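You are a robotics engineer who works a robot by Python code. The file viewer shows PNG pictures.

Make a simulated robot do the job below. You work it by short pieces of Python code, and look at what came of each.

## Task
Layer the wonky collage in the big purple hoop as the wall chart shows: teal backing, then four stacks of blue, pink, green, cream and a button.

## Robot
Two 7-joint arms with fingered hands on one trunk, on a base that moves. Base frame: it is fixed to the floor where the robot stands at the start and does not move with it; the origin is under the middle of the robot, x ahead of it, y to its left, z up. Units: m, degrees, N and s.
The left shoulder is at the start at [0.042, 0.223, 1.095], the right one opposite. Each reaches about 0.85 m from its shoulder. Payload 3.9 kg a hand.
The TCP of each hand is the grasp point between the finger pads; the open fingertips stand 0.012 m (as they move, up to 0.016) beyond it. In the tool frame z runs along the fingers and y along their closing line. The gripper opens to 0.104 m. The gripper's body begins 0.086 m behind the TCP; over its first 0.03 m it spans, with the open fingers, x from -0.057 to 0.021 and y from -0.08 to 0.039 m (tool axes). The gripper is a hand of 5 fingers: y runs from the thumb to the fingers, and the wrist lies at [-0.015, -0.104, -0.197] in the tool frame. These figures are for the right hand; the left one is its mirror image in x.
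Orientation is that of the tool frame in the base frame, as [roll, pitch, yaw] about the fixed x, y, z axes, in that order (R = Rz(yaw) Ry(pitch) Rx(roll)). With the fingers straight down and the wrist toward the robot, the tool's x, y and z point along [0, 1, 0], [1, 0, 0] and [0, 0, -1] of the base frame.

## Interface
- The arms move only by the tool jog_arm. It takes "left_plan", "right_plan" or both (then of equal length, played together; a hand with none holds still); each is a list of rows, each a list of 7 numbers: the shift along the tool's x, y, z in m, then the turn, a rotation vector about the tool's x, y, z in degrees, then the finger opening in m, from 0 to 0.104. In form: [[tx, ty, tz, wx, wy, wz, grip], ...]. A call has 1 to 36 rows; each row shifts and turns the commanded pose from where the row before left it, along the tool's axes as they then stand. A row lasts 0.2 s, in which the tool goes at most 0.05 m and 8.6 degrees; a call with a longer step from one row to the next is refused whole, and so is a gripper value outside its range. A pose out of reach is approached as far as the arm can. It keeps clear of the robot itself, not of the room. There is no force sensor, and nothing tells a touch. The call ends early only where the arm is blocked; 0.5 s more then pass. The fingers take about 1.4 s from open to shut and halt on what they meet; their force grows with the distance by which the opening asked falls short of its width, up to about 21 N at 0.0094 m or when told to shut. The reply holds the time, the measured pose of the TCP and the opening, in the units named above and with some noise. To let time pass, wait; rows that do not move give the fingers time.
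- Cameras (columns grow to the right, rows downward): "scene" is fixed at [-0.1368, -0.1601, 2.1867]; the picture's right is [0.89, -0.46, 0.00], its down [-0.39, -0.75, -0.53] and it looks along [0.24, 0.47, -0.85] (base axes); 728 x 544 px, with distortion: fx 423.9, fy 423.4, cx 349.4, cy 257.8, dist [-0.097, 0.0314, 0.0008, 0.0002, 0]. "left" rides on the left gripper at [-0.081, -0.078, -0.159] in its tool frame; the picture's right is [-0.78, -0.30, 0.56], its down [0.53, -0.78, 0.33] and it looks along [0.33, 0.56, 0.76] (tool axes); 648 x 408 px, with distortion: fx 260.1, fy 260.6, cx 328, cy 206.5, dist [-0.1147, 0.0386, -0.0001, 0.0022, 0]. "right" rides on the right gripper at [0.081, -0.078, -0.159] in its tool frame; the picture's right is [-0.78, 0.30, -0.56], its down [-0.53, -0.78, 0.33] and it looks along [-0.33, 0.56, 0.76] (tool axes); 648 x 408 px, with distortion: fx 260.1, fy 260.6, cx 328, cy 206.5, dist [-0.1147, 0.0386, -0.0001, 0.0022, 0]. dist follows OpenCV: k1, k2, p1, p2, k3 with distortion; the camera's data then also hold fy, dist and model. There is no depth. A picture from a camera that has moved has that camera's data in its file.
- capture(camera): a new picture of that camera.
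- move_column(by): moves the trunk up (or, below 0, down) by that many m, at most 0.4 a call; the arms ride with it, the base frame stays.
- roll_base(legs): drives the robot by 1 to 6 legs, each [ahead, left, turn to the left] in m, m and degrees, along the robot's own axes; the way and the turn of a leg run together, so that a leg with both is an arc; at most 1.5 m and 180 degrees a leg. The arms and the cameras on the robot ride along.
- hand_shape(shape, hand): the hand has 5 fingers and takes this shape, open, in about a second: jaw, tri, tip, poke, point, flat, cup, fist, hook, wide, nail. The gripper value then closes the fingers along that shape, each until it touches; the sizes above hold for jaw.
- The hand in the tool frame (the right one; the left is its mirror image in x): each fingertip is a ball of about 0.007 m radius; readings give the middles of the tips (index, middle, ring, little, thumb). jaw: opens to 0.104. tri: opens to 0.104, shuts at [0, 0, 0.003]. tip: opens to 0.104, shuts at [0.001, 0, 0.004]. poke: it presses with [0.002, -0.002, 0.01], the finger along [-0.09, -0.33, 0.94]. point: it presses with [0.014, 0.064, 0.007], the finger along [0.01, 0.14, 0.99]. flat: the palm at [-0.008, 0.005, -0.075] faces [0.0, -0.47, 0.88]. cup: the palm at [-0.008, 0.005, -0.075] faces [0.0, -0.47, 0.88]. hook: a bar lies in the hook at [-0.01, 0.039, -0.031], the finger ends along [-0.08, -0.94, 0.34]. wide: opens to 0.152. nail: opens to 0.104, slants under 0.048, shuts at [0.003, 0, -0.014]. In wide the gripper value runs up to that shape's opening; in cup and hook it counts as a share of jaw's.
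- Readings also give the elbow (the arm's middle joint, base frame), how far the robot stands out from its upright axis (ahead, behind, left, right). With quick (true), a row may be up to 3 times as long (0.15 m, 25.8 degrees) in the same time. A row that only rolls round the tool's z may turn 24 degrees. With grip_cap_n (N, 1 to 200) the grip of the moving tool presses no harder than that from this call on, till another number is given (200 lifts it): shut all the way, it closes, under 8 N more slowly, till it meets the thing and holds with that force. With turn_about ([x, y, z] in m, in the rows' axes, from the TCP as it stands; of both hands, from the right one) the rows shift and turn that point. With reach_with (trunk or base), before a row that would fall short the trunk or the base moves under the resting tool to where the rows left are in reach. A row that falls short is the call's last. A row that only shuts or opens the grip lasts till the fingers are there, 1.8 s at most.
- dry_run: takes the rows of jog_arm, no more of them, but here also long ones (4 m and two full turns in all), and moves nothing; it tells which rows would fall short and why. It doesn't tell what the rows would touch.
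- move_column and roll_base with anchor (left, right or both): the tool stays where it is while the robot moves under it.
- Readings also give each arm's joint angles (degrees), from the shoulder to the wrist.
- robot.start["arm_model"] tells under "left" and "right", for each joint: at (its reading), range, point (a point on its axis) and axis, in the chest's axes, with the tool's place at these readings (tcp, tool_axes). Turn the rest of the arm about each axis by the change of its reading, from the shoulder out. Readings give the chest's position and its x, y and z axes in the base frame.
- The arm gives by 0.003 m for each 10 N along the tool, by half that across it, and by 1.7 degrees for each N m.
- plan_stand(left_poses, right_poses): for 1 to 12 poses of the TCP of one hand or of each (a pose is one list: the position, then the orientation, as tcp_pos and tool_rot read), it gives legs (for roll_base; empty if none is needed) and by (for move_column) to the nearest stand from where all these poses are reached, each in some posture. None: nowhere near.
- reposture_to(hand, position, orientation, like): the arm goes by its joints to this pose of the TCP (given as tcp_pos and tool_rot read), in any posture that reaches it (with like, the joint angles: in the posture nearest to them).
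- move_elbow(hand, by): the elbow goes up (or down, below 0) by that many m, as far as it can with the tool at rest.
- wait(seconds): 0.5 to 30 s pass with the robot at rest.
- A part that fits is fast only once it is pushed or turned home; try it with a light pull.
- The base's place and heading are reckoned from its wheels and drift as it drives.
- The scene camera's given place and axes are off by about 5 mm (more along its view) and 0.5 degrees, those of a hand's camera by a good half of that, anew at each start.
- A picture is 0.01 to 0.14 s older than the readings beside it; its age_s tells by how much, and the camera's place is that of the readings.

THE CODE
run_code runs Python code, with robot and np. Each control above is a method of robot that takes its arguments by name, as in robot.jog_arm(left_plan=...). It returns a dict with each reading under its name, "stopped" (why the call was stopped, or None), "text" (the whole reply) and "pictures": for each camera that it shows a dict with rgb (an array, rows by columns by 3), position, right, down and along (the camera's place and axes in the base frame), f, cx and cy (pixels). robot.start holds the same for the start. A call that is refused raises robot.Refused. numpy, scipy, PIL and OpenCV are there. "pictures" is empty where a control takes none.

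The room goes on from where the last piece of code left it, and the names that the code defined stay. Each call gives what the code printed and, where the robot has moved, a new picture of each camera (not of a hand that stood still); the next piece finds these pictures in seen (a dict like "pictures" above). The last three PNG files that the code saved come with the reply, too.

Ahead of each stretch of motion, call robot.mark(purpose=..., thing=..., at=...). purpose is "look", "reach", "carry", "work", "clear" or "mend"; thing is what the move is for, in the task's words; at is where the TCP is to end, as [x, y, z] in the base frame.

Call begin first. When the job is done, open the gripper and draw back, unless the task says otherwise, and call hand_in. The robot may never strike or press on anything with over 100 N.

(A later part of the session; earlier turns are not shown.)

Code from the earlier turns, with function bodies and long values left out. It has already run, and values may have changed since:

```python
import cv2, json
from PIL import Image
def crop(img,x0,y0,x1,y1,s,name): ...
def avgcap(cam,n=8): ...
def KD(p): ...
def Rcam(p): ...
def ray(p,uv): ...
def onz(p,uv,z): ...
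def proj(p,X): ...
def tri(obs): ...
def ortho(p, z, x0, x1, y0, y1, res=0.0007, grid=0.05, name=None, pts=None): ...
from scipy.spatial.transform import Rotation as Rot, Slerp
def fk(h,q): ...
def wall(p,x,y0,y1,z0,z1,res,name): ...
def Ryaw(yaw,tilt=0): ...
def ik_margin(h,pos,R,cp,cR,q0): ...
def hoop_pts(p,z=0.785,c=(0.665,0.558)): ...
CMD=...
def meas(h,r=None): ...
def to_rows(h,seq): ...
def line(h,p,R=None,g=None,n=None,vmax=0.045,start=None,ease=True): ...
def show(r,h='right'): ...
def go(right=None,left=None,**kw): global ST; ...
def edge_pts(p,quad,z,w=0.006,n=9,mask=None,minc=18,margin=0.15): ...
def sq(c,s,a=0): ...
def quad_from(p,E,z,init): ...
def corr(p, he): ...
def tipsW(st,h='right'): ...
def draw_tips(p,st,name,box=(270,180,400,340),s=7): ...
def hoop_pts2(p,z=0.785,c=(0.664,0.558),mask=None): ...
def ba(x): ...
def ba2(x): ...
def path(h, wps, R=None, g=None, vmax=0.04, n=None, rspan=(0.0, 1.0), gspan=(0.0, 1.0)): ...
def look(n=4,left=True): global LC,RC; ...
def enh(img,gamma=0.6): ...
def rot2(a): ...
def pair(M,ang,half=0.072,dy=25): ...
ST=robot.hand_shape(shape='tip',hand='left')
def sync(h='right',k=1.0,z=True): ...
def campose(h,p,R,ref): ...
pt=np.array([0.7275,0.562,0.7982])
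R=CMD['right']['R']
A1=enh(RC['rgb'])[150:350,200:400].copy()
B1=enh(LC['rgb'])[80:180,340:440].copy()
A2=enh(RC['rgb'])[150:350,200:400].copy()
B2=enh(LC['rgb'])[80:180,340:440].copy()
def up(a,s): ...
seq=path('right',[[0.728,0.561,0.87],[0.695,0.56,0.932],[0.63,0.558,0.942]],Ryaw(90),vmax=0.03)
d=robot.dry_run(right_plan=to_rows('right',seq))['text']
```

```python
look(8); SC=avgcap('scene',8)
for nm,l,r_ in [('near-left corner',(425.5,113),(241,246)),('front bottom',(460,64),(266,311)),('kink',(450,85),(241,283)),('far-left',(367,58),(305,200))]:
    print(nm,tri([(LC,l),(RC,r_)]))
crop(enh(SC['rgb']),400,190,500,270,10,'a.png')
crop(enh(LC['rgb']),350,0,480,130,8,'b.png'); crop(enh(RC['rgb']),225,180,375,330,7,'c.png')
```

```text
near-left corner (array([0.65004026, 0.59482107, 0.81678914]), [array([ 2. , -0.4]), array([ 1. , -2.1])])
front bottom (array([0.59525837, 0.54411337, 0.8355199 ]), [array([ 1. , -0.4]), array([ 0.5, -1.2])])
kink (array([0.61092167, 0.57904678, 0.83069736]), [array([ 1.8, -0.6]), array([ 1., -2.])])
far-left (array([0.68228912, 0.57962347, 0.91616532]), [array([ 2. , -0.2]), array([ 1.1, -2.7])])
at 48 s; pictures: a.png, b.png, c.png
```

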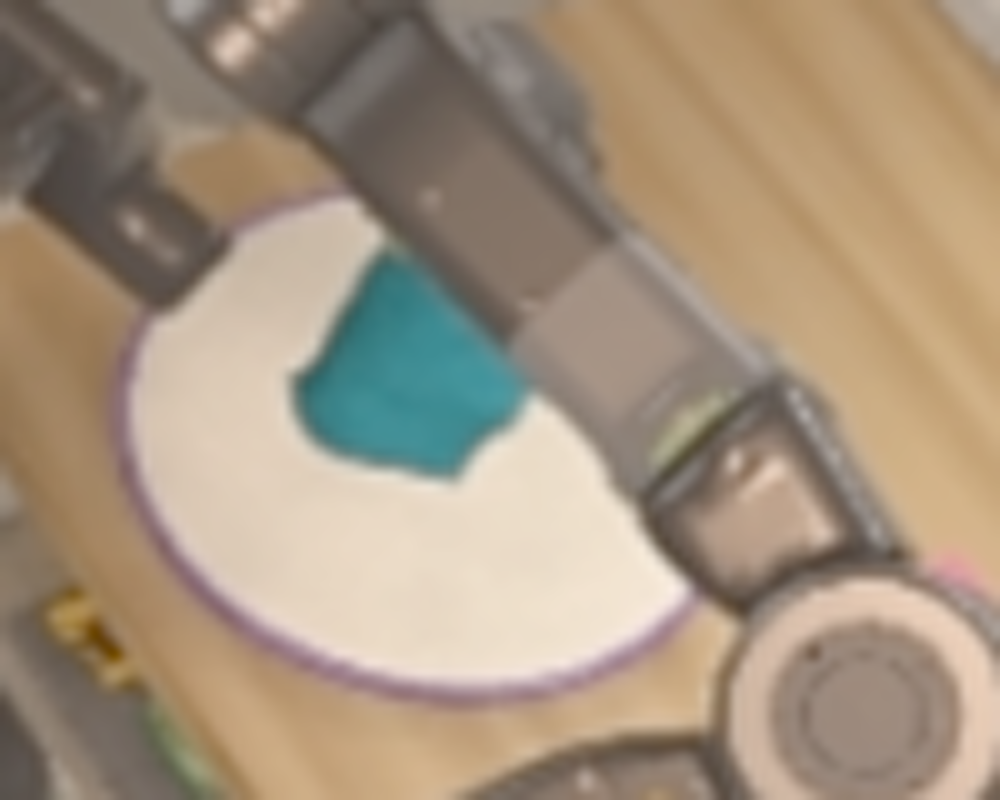

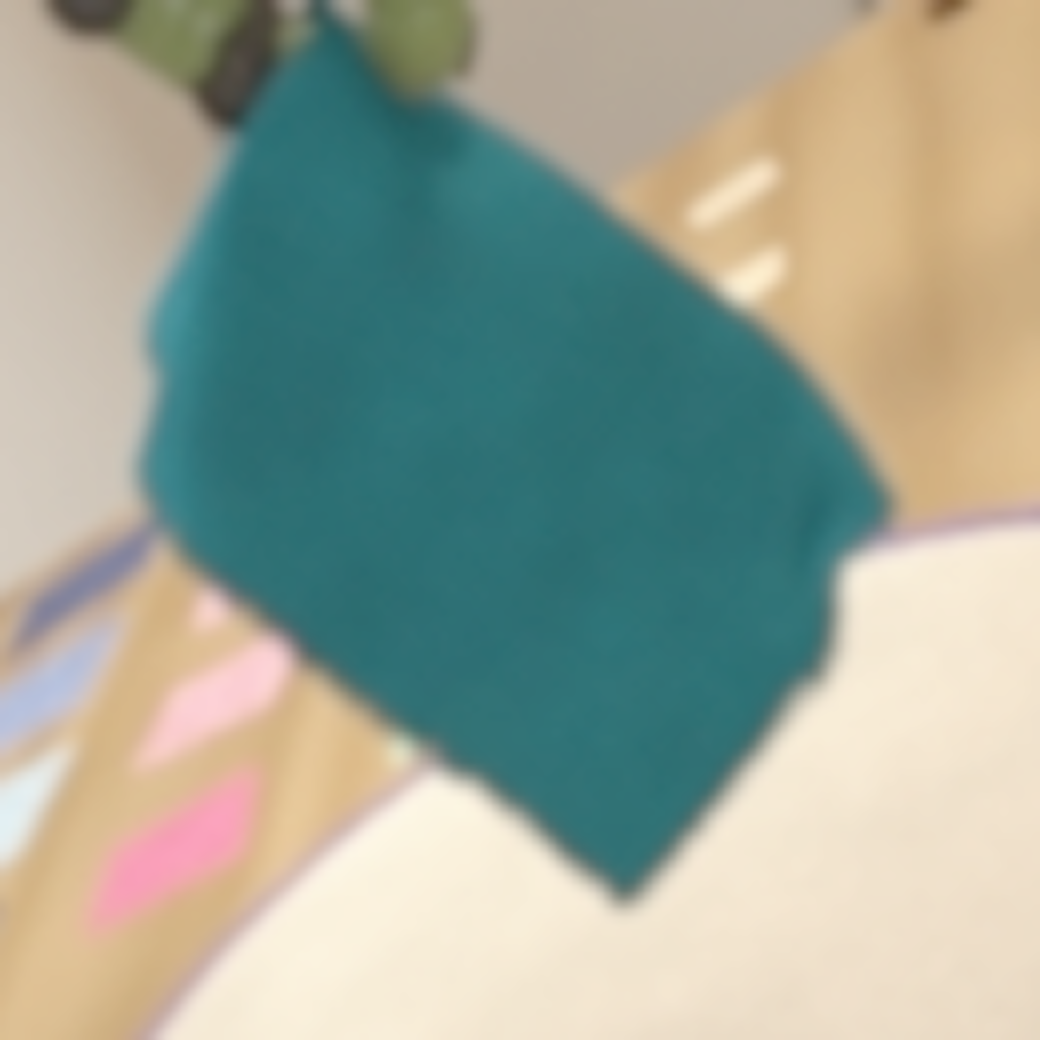

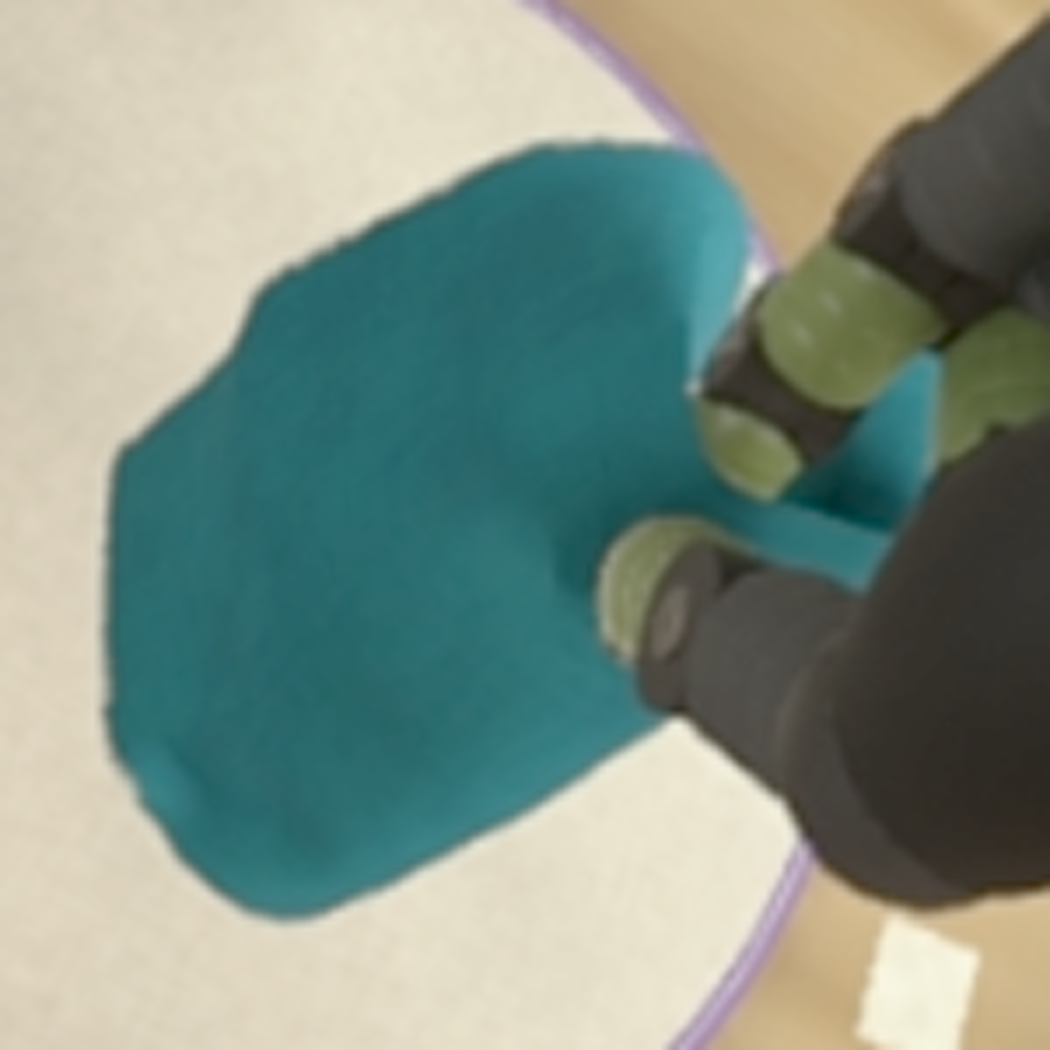

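```python
sync('right',0.7)
def Rt(yaw,tilt): return Ryaw(yaw)@Rot.from_euler('x',tilt,degrees=True).as_matrix()
def chain(h,segs):
    keep=dict(CMD[h]); out=[]
    for f in segs:
        s_=f(); out+=s_; CMD[h]=dict(p=s_[-1][0],R=s_[-1][1],g=s_[-1][2])
    CMD[h]=keep; return out
for tilt in (10,15,20):
    seq=chain('right',[lambda:path('right',[[0.595,0.557,0.936],[0.572,0.557,0.924]],Rt(90,tilt),n=6),
                   lambda:path('right',[[0.60,0.557,0.902],[0.65,0.557,0.872]],Rt(90,5),n=8,rspan=(0.3,1))])
    d=robot.dry_run(right_plan=to_rows('right',seq))['text']; print(tilt,d[:260])
    if 'short' not in d: break
if 'short' not in d:
    robot.mark(purpose="carry",thing="teal backing",at=[0.702,0.557,0.803])
    r=go(seq); look(4)
    crop(enh(LC['rgb']),340,20,560,200,5,'a.png'); crop(enh(RC['rgb']),140,130,420,400,4,'b.png')
```

```text
10 right hand would fall short: row 5 (row 5: the arm would meet the robot's body; short by 0.003 m and 0.0 degrees; another posture of the arm reaches the last pose; with reach_with the robot looks for a place from which the rows are in reach)
right fingertips a
15 every row is in reach
right fingertips at the last pose, as now bent (base frame): [[0.657, 0.558, 0.868], [0.652, 0.549, 0.929], [0.651, 0.532, 0.936], [0.651, 0.52, 0.941], [0.644, 0.557, 0.871]]
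t 51.1 stop None pos [0.6505 0.5566 0.8699] rot [-174.9, 0.0, 90.1] err mm [ 0.5 -0.4 -2.1] gap 0.0062 q [141.7, 18.5, -84.9, 112.7, -91.2, 94.8, -85.9]
   idx [0.0002 0.0071 0.0028] thumb [-0.0001 -0.0065  0.0003]
at 52 s; pictures: scene, right, a.png, b.png
```

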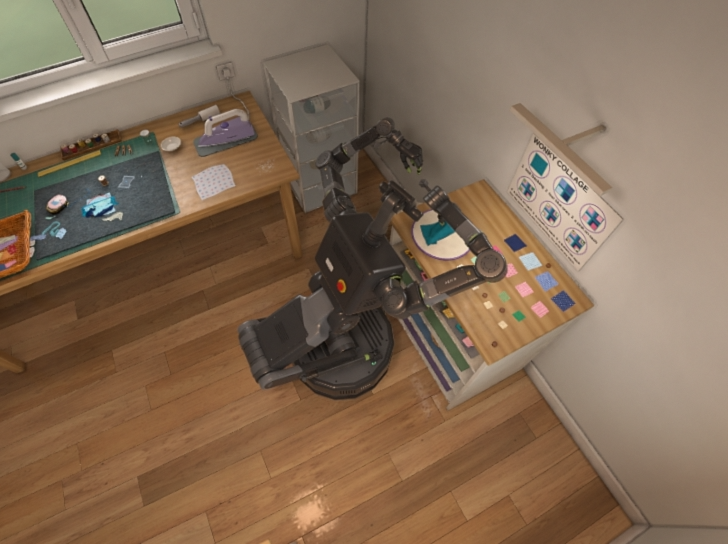

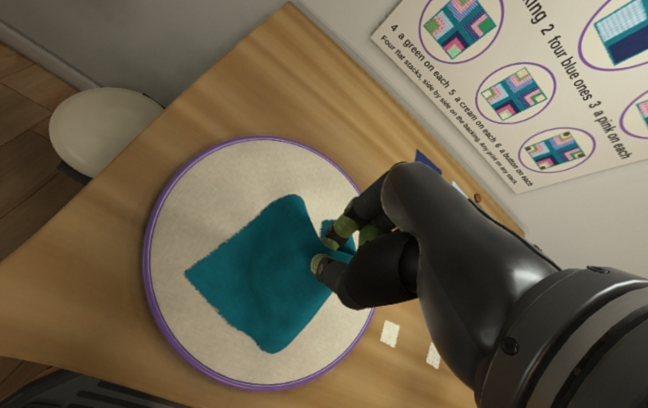

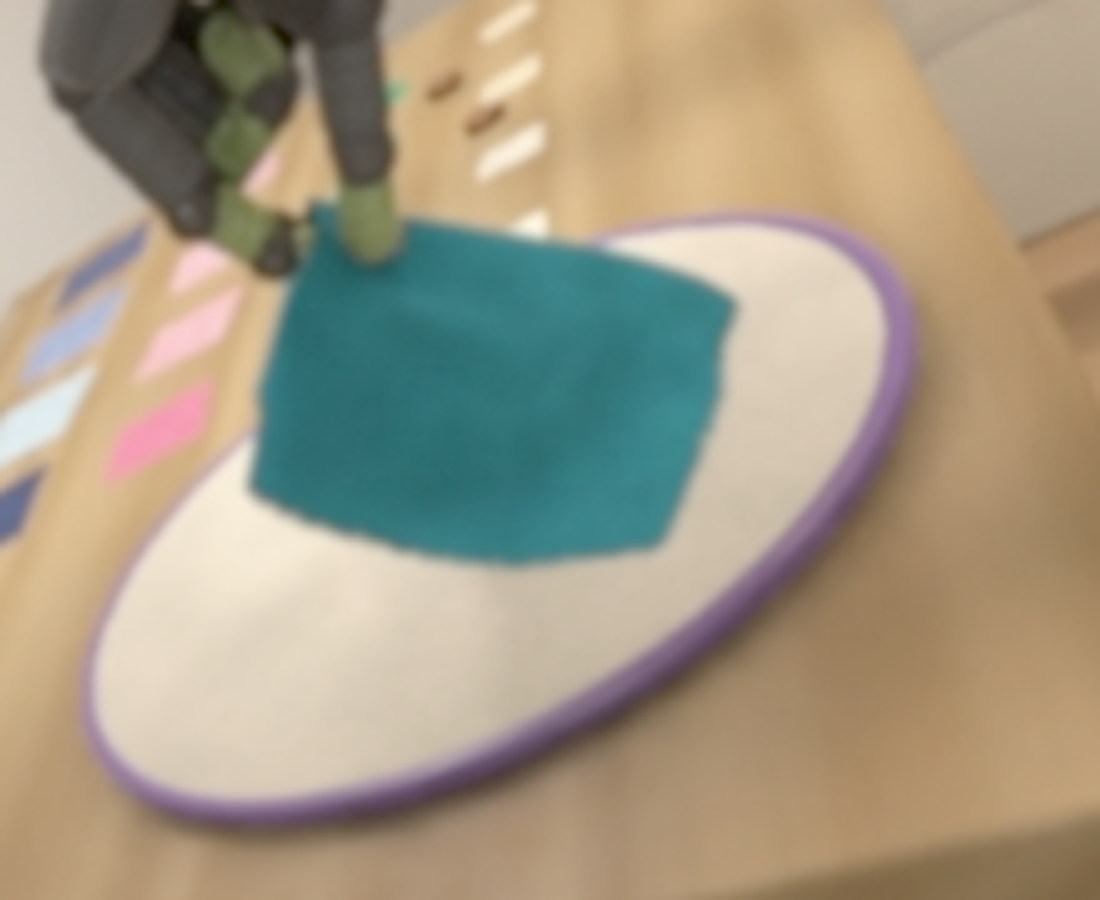

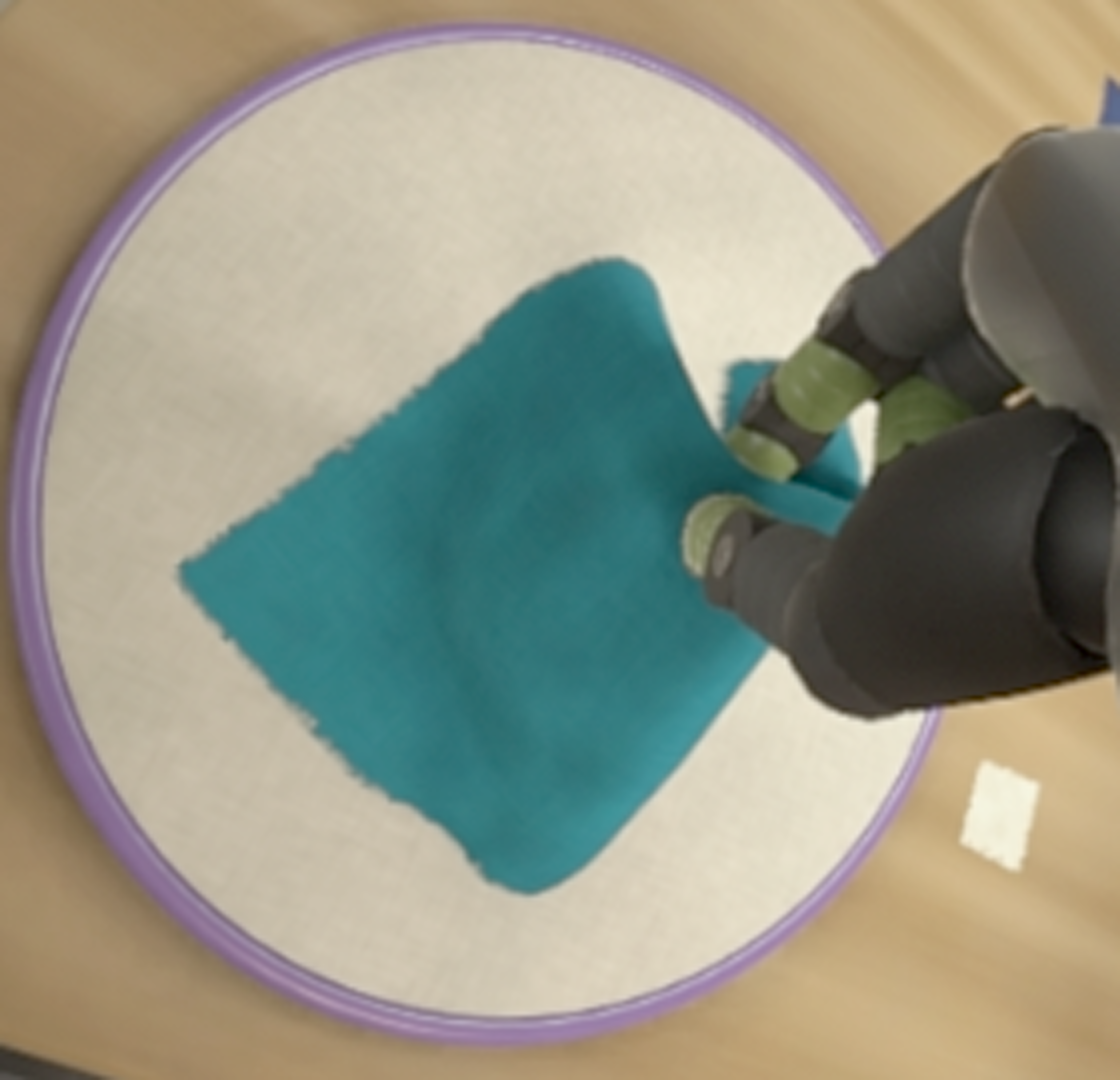

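```python
SC=avgcap('scene',12); crop(enh(SC['rgb']),400,195,500,270,11,'a.png')
ortho(RC,0.791,0.52,0.80,0.42,0.70,res=0.00028,name='b.png',grid=0.02,pts=tipsW(ST)[[0,4]])
for nm,l,r_ in [('near-left corner',(472,129),(185,273)),('front right',(487,80),(272,353)),('far-left',(390,118),(293,195))]:
    print(nm,tri([(LC,l),(RC,r_)]))
```

```text
near-left corner (array([0.60316291, 0.63108391, 0.7905155 ]), [array([ 0.6, -0.2]), array([ 0.4, -0.8])])
front right (array([0.57433738, 0.53047437, 0.79052793]), [array([ 0.7, -0.4]), array([ 0.3, -1.2])])
far-left (array([0.69986875, 0.58908899, 0.83093645]), [array([ 0.5, -0.1]), array([ 0.4, -0.8])])
at 55 s; pictures: a.png, b.png
```

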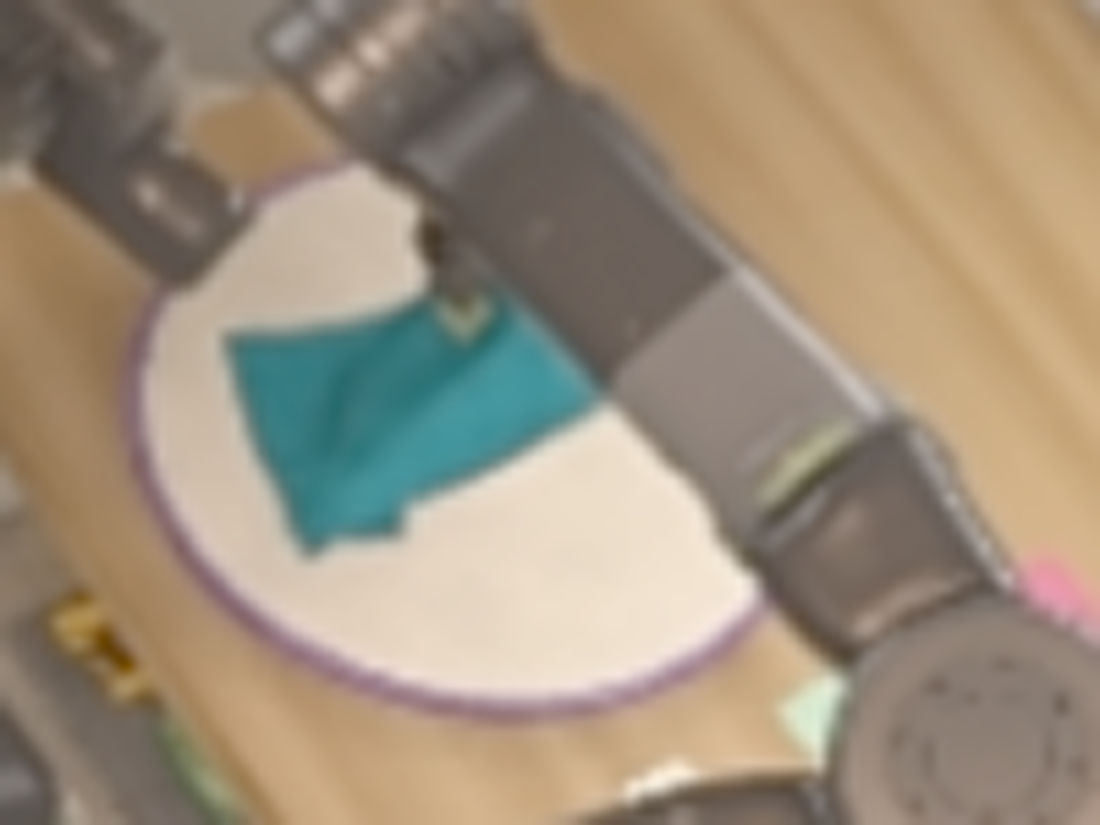

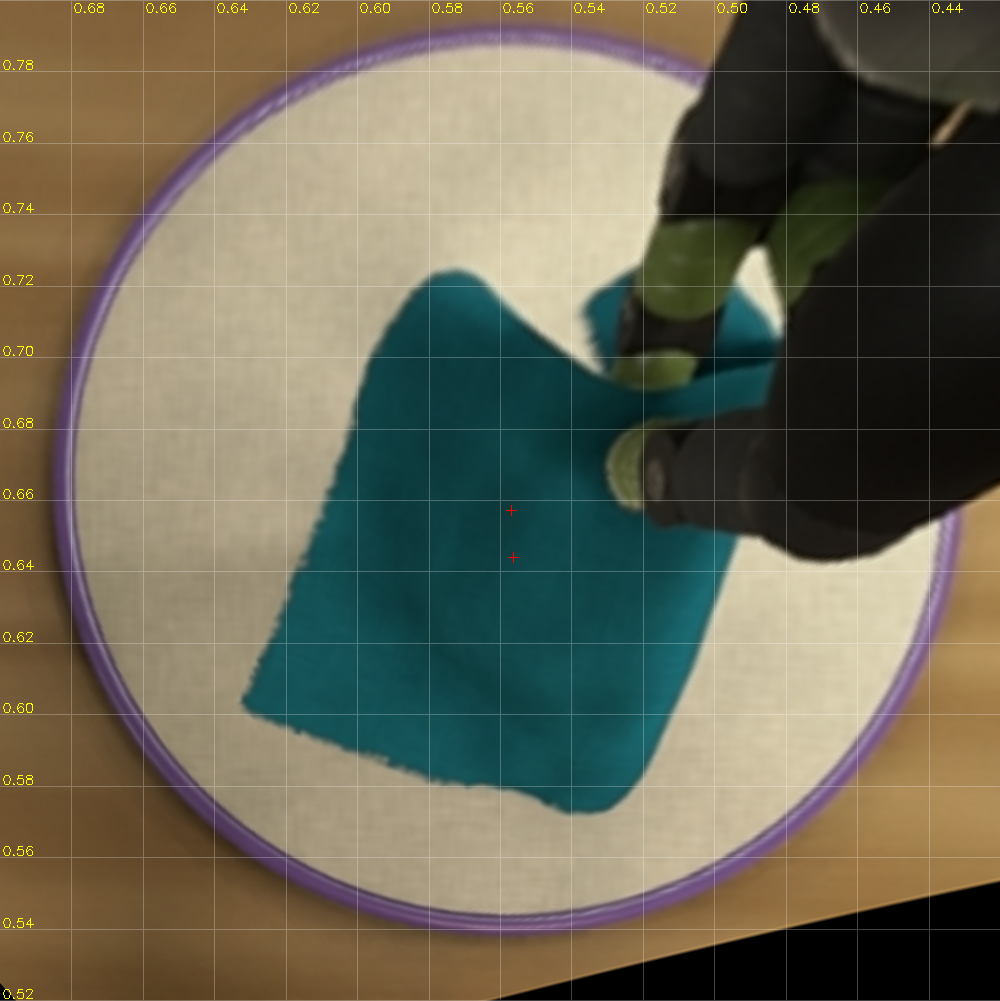

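```python
robot.mark(purpose="work",thing="teal backing",at=[0.675,0.615,0.875])
seq=path('right',[[0.658,0.585,0.879],[0.675,0.615,0.875]],Rt(100,3),n=7)
d=robot.dry_run(right_plan=to_rows('right',seq))['text']; print(d[:200])
def report():
    global SC
    look(4); SC=avgcap('scene',8)
    a=up(enh(SC['rgb'])[190:275,400:500],7); b=up(enh(LC['rgb'])[20:190,340:540],3.5)
    Image.fromarray(np.hstack([a,b])).save('a.png')
    im=ortho(RC,0.791,0.52,0.80,0.42,0.70,res=0.00028,grid=0.02,pts=tipsW(ST)[[0,4]]); Image.fromarray(enh(im,0.75)).save('b.png')
if 'short' not in d:
    r=go(seq); report()
```

```text
every row is in reach
right fingertips at the last pose, as now bent (base frame): [[0.681, 0.617, 0.871], [0.676, 0.607, 0.933], [0.678, 0.59, 0.94], [0.68, 0.578, 0.945], [0.669, 0.614, 0.874]]
t 57.0 stop None pos [0.6748 0.6149 0.8746] rot [-176.9, 0.1, 99.8] err mm [-0.2 -0.1 -0.4] gap 0.0062 q [140.3, 10.8, -85.6, 103.2, -95.5, 89.1, -96.2]
   idx [0.0017 0.0066 0.0025] thumb [-0.0001 -0.0065  0.0003]
at 57 s; pictures: scene, right, a.png, b.png
```

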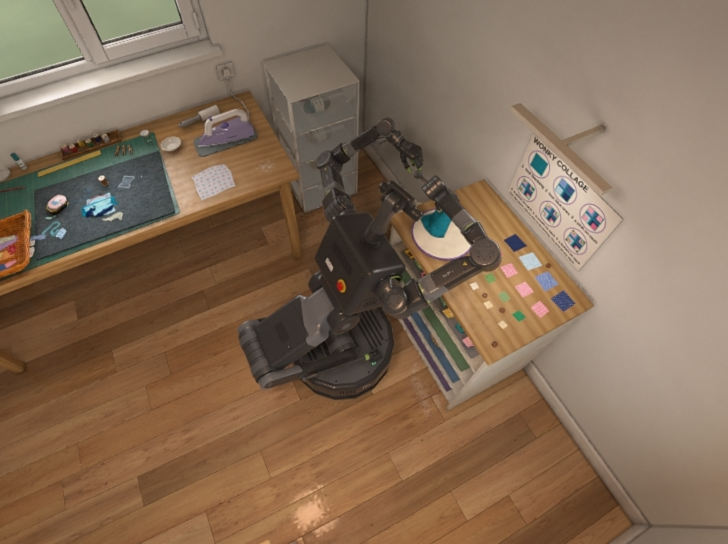

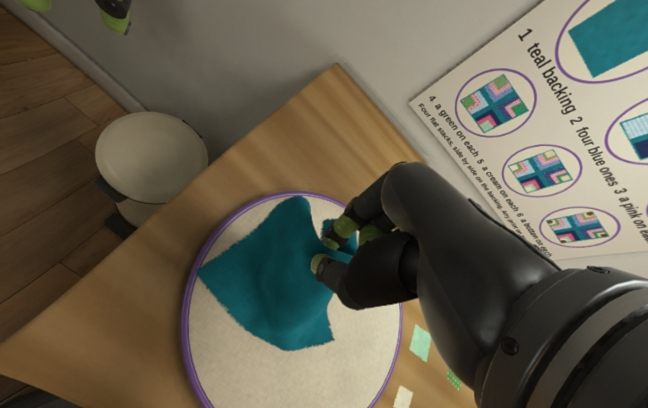

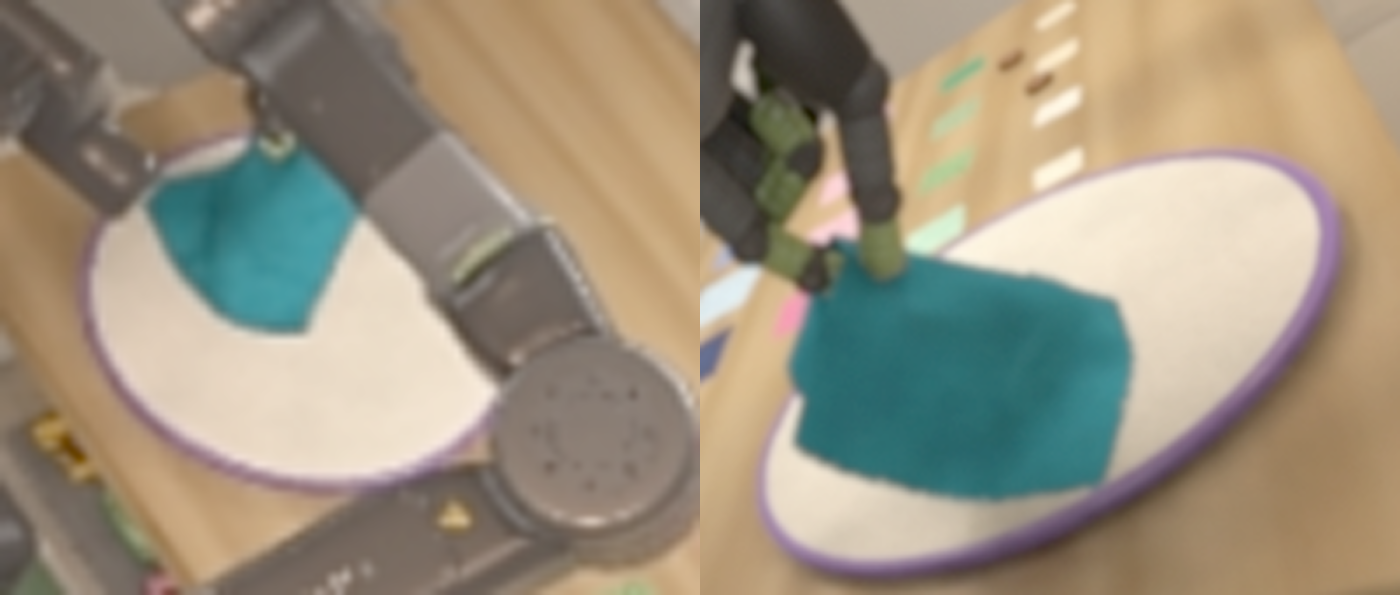

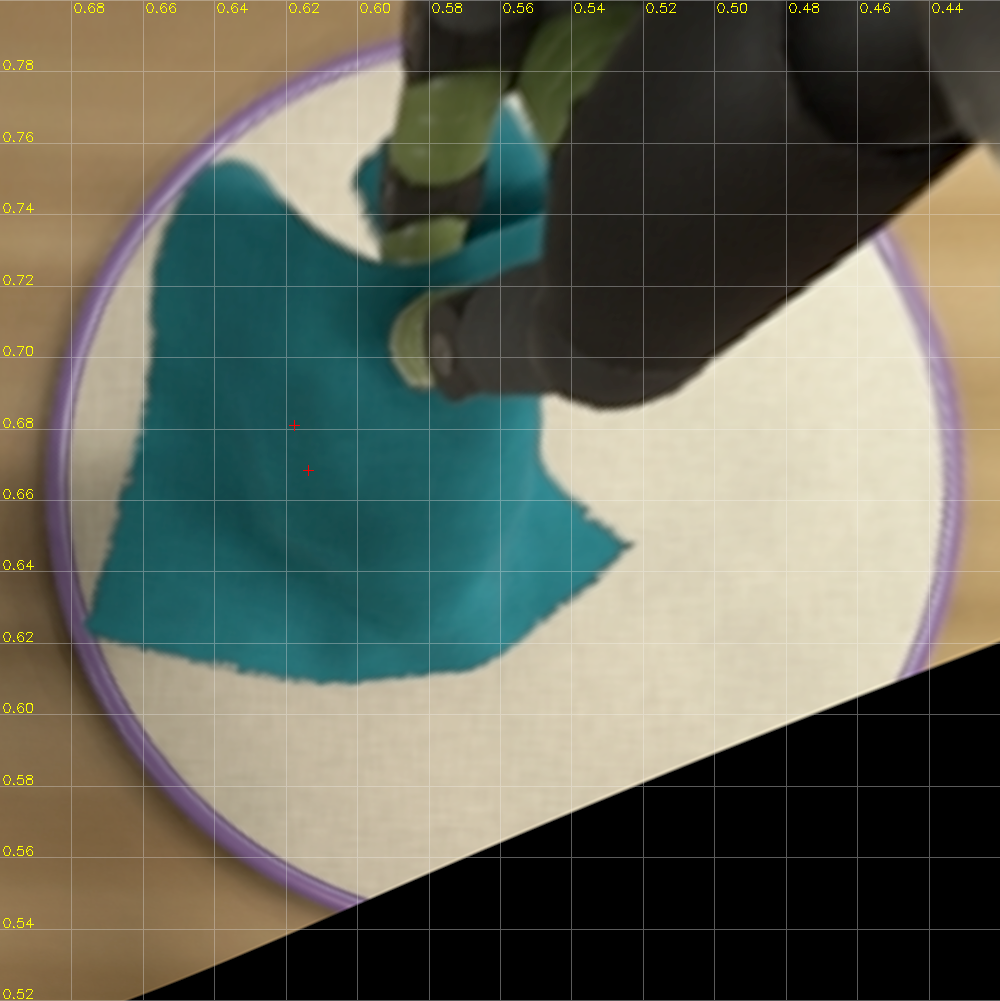

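```python
robot.mark(purpose="carry",thing="teal backing",at=[0.702,0.557,0.803])
seq=path('right',[[0.698,0.602,0.864],[0.722,0.582,0.85]],Rt(92,0),n=7)
r=go(seq); report()
```

```text
t 59.1 stop None pos [0.7218 0.5811 0.8492] rot [180.0, 0.0, 92.3] err mm [-0.2 -0.9 -0.8] gap 0.0058 q [137.7, 14.6, -90.4, 103.5, -102.3, 87.9, -92.6]
   idx [0.0017 0.0066 0.0025] thumb [-0.0001 -0.0065  0.0003]
at 59 s; pictures: scene, right, a.png, b.png
```

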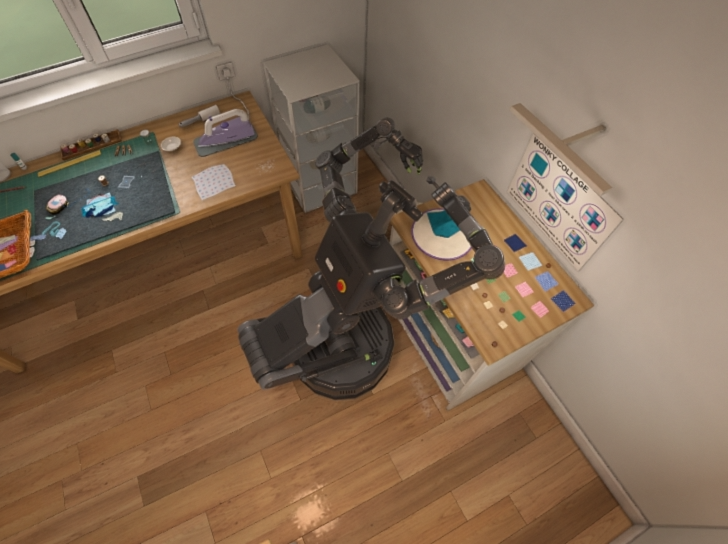

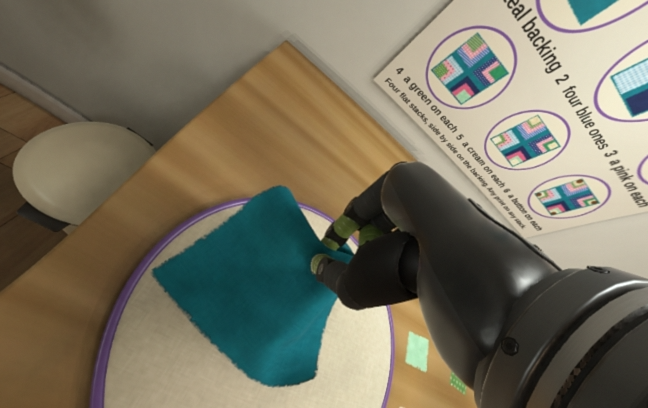

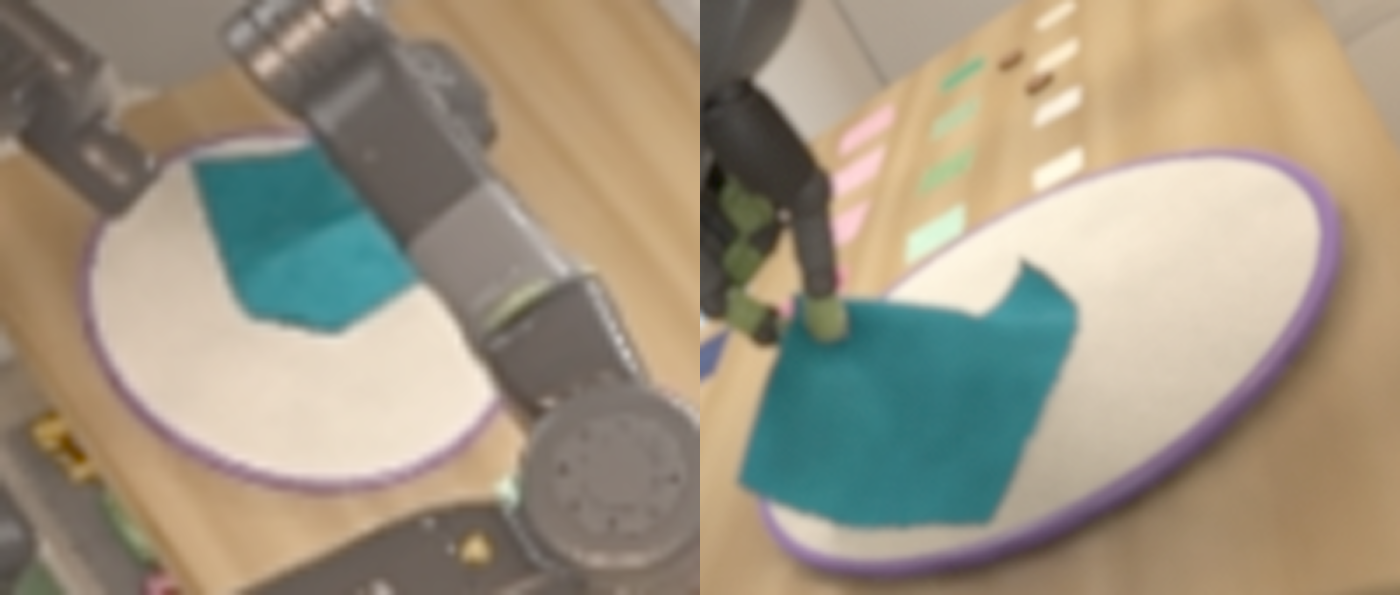

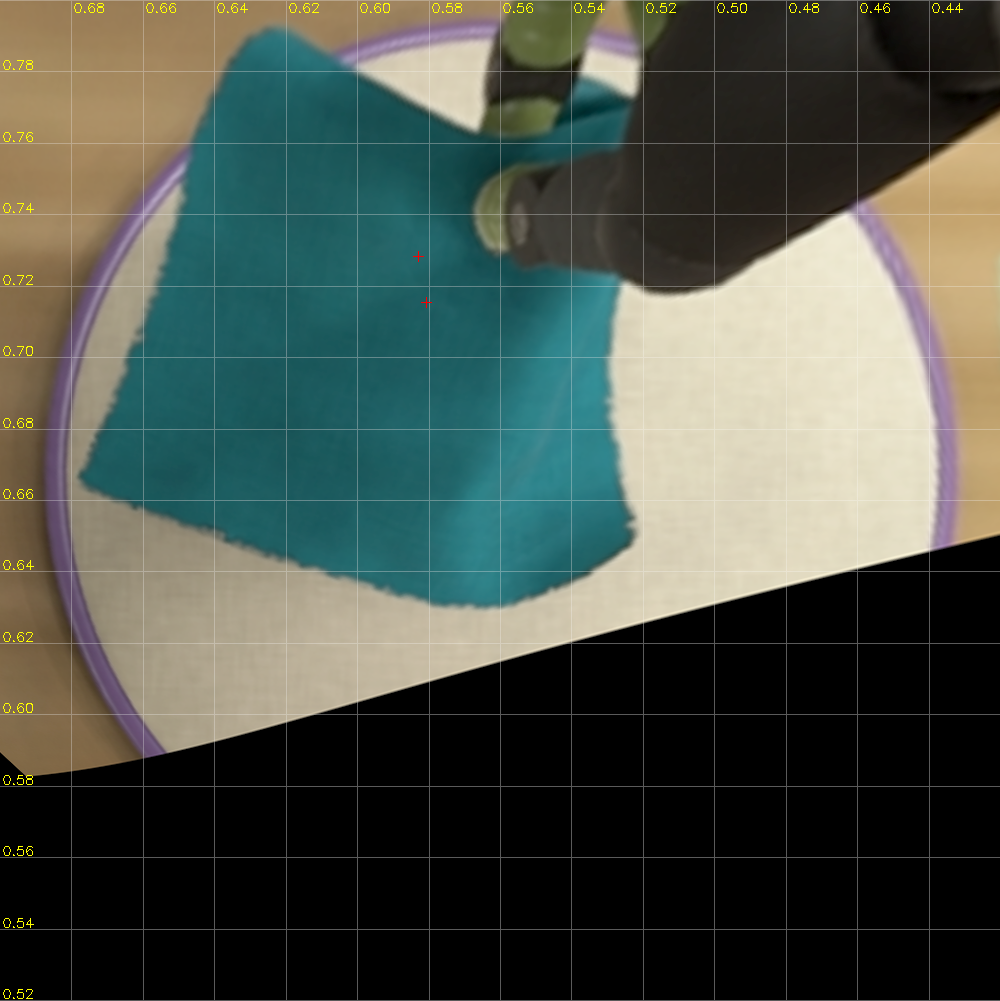

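```python
look(10)
crop(enh(LC['rgb']),320,70,470,190,8,'a.png'); crop(enh(RC['rgb']),140,160,400,400,4,'b.png')
for nm,l,r_ in [('near-right corner',(433,95),(315,378)),('near-left',(423,169),(153,271)),('far-left fold',(352,157),(281,186))]:
    print(nm,tri([(LC,l),(RC,r_)]))
print(np.round(proj(LC,[[0.72,0.66,0.79],[0.76,0.66,0.79],[0.76,0.62,0.79],[0.72,0.58,0.79],[0.76,0.58,0.79]])))
```

```text
near-right corner (array([0.64758805, 0.53171229, 0.8066671 ]), [array([-0.,  0.]), array([-0. ,  0.1])])
near-left (array([0.66511019, 0.67671899, 0.7922891 ]), [array([-0.4,  0.2]), array([-0.2,  0.7])])
far-left fold (array([0.76582898, 0.63340866, 0.82350087]), [array([-0.9,  0.1]), array([-0.5,  1.4])])
[[387. 175.]
 [363. 183.]
 [368. 165.]
 [393. 140.]
 [372. 149.]]
at 59 s; pictures: a.png, b.png
```

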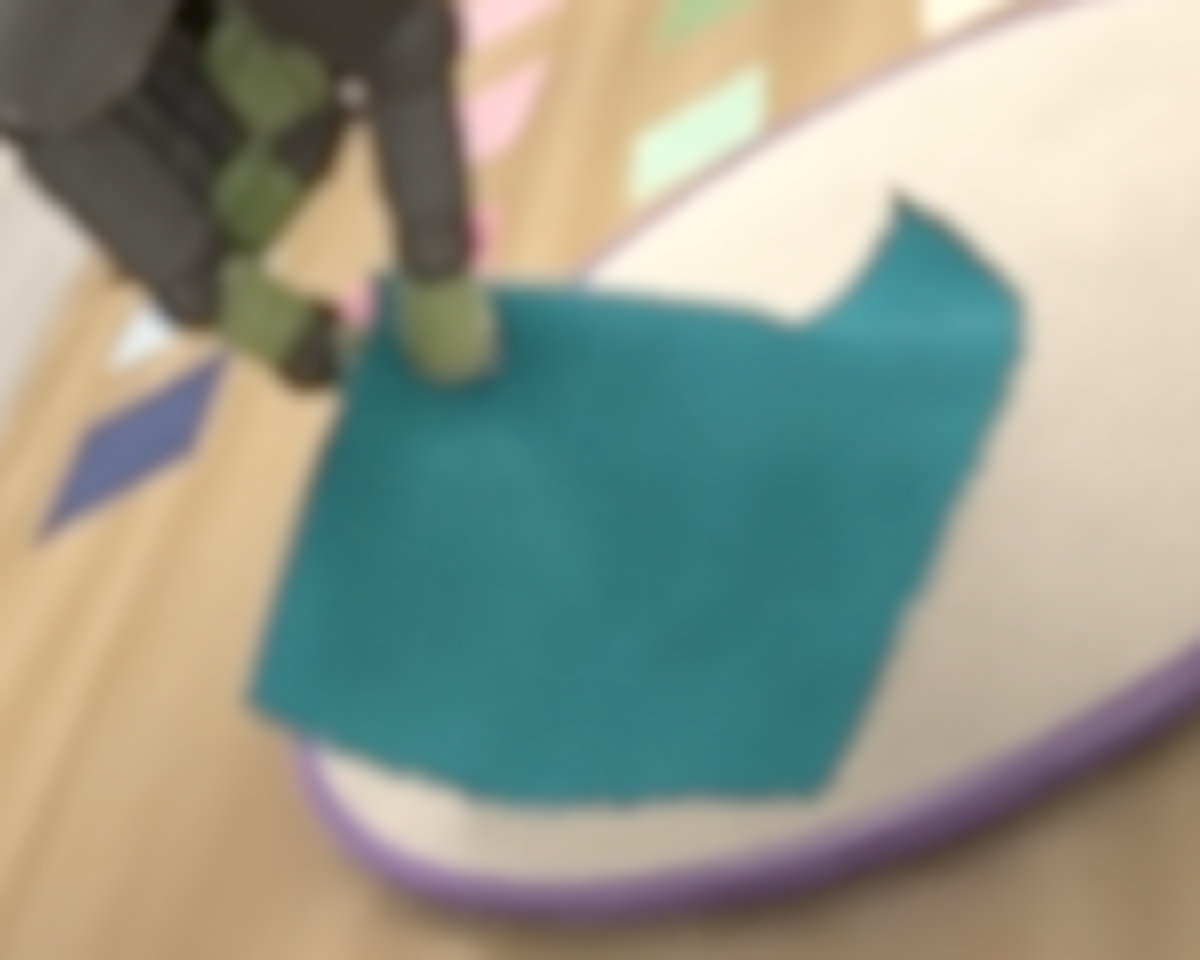

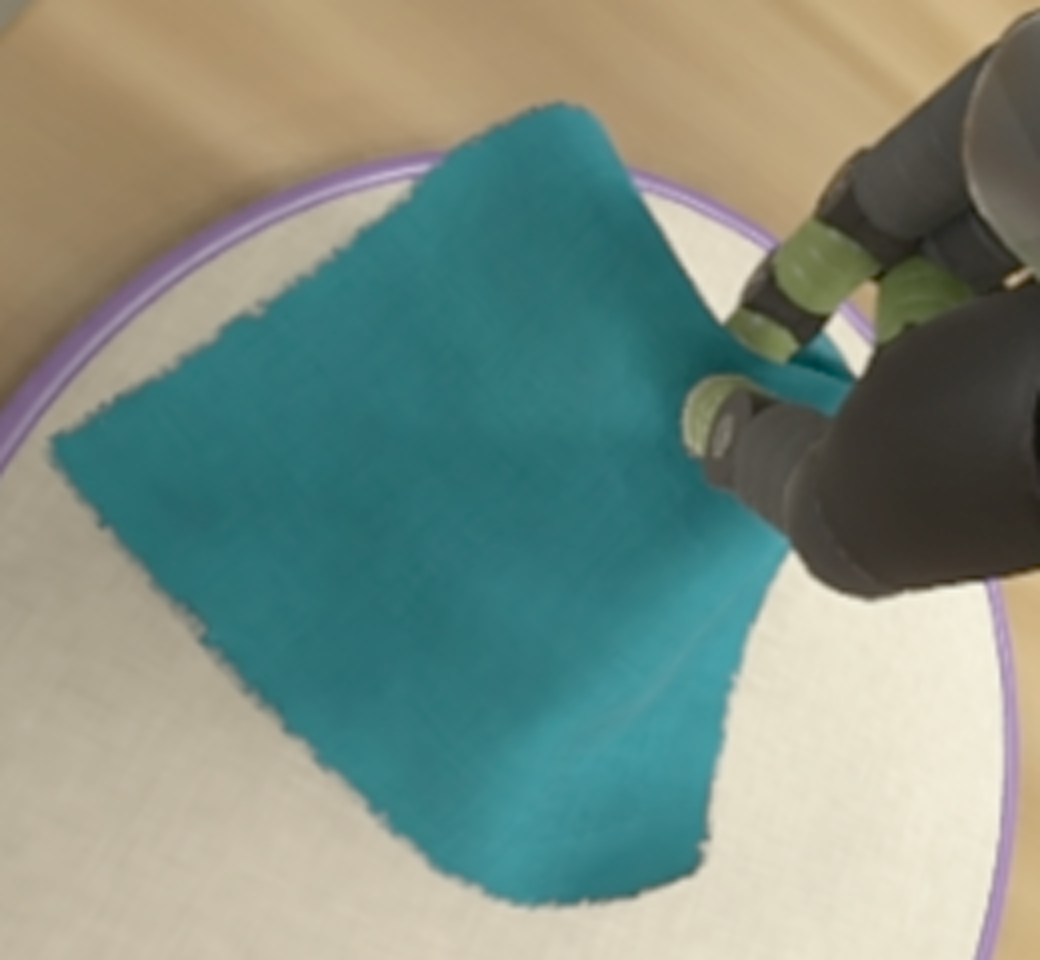

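```python
robot.mark(purpose="carry",thing="teal backing",at=[0.675,0.587,0.825])
seq=path('right',[[0.70,0.586,0.843],[0.675,0.587,0.826]],Rt(100,-15),n=8)
d=robot.dry_run(right_plan=to_rows('right',seq))['text']; print(d[:300])
if 'short' not in d:
    r=go(seq); report()
```

```text
every row is in reach
right fingertips at the last pose, as now bent (base frame): [[0.682, 0.59, 0.825], [0.659, 0.576, 0.881], [0.658, 0.558, 0.887], [0.659, 0.546, 0.892], [0.67, 0.586, 0.823]]
t 61.3 stop None pos [0.6743 0.5858 0.8267] rot [164.8, -0.1, 100.1] err mm [-0.7 -1.2  0.7] gap 0.005 q [138.4, 15.9, -93.8, 124.8, -119.7, 87.9, -77.7]
   idx [0.0021 0.0063 0.0025] thumb [ 0.0005 -0.0057  0.0021]
at 62 s; pictures: scene, right, a.png, b.png
```

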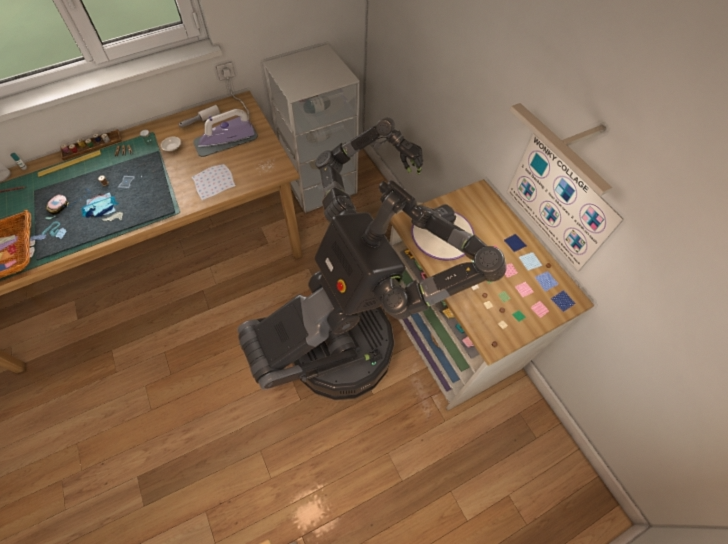

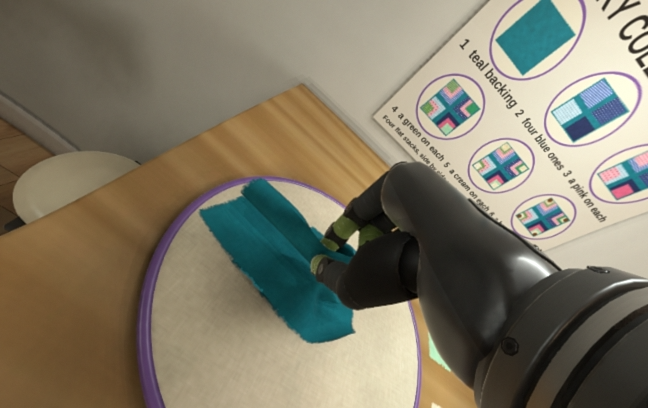

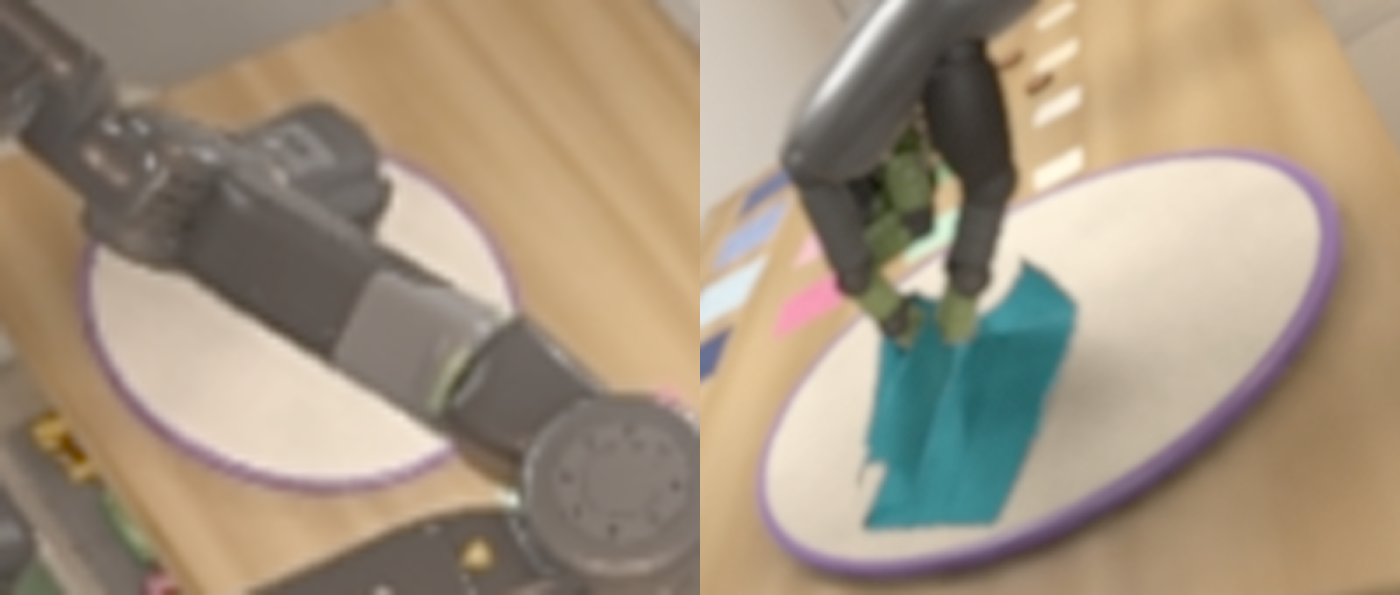

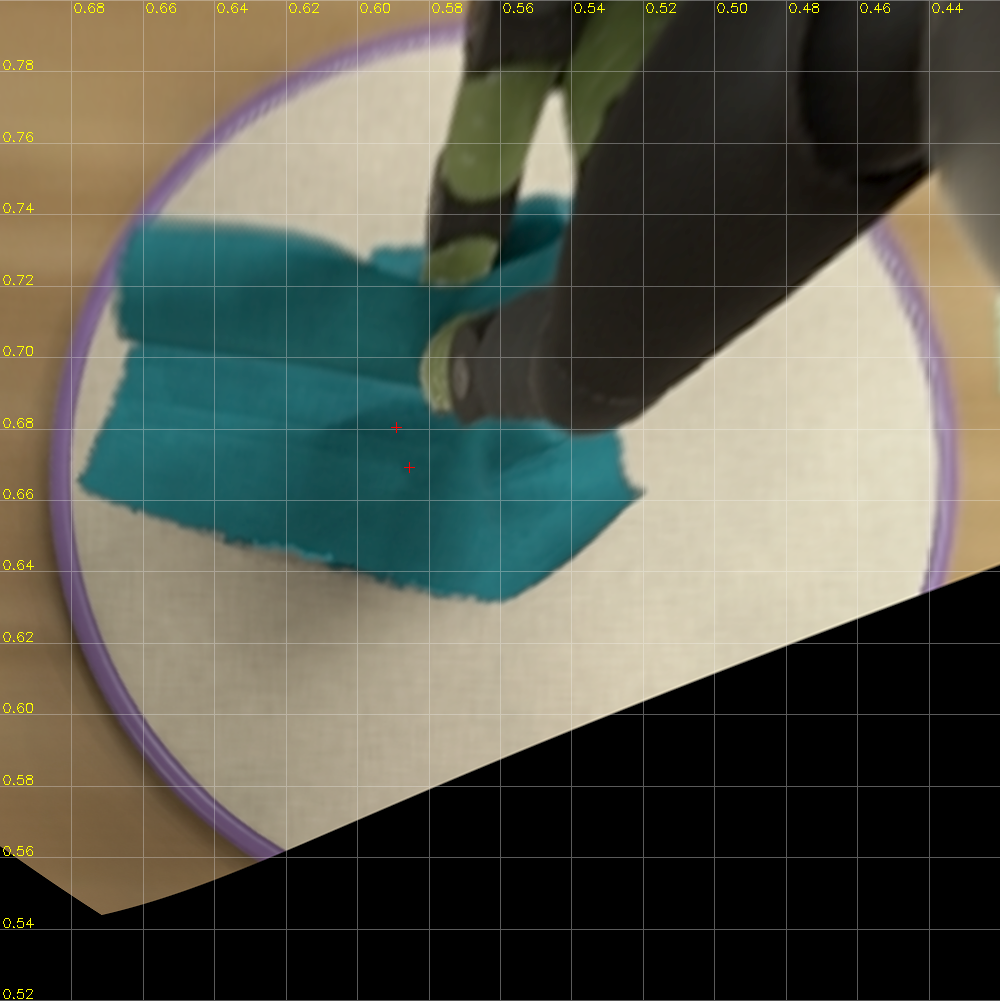

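```python
robot.mark(purpose="carry",thing="teal backing",at=[0.665,0.585,0.812])
seq=path('right',[[0.665,0.585,0.812]],Rt(100,-8),n=4)
seq+=[(seq[-1][0],seq[-1][1],0.03)]
r=go(seq); look(3); crop(enh(LC['rgb']),320,70,470,190,6,'c.png')
robot.mark(purpose="mend",thing="teal backing",at=[0.645,0.52,0.86])
seq=path('right',[[0.663,0.58,0.845],[0.645,0.52,0.865]],Rt(125,0),0.02,n=9,rspan=(0.25,1),gspan=(0.5,1))
r=go(seq); report()
```

```text
t 64.0 stop None pos [0.6648 0.5855 0.8112] rot [172.0, -0.1, 100.1] err mm [-0.2  0.5 -0.8] gap 0.0287 q [137.4, 16.1, -93.5, 122.4, -113.1, 85.9, -80.6]
   idx [-0.0007  0.0232  0.0039] thumb [-0.0002 -0.0243  0.0026]
t 66.2 stop None pos [0.6457 0.519  0.8647] rot [179.9, 0.0, 125.0] err mm [ 0.7 -1.  -0.3] gap 0.0198 q [136.5, 36.0, -82.3, 123.4, -92.8, 75.7, -122.4]
   idx [-0.001   0.017   0.0045] thumb [ 0.0009 -0.0177  0.0028]
at 66 s; pictures: scene, right, c.png, a.png, b.png
```

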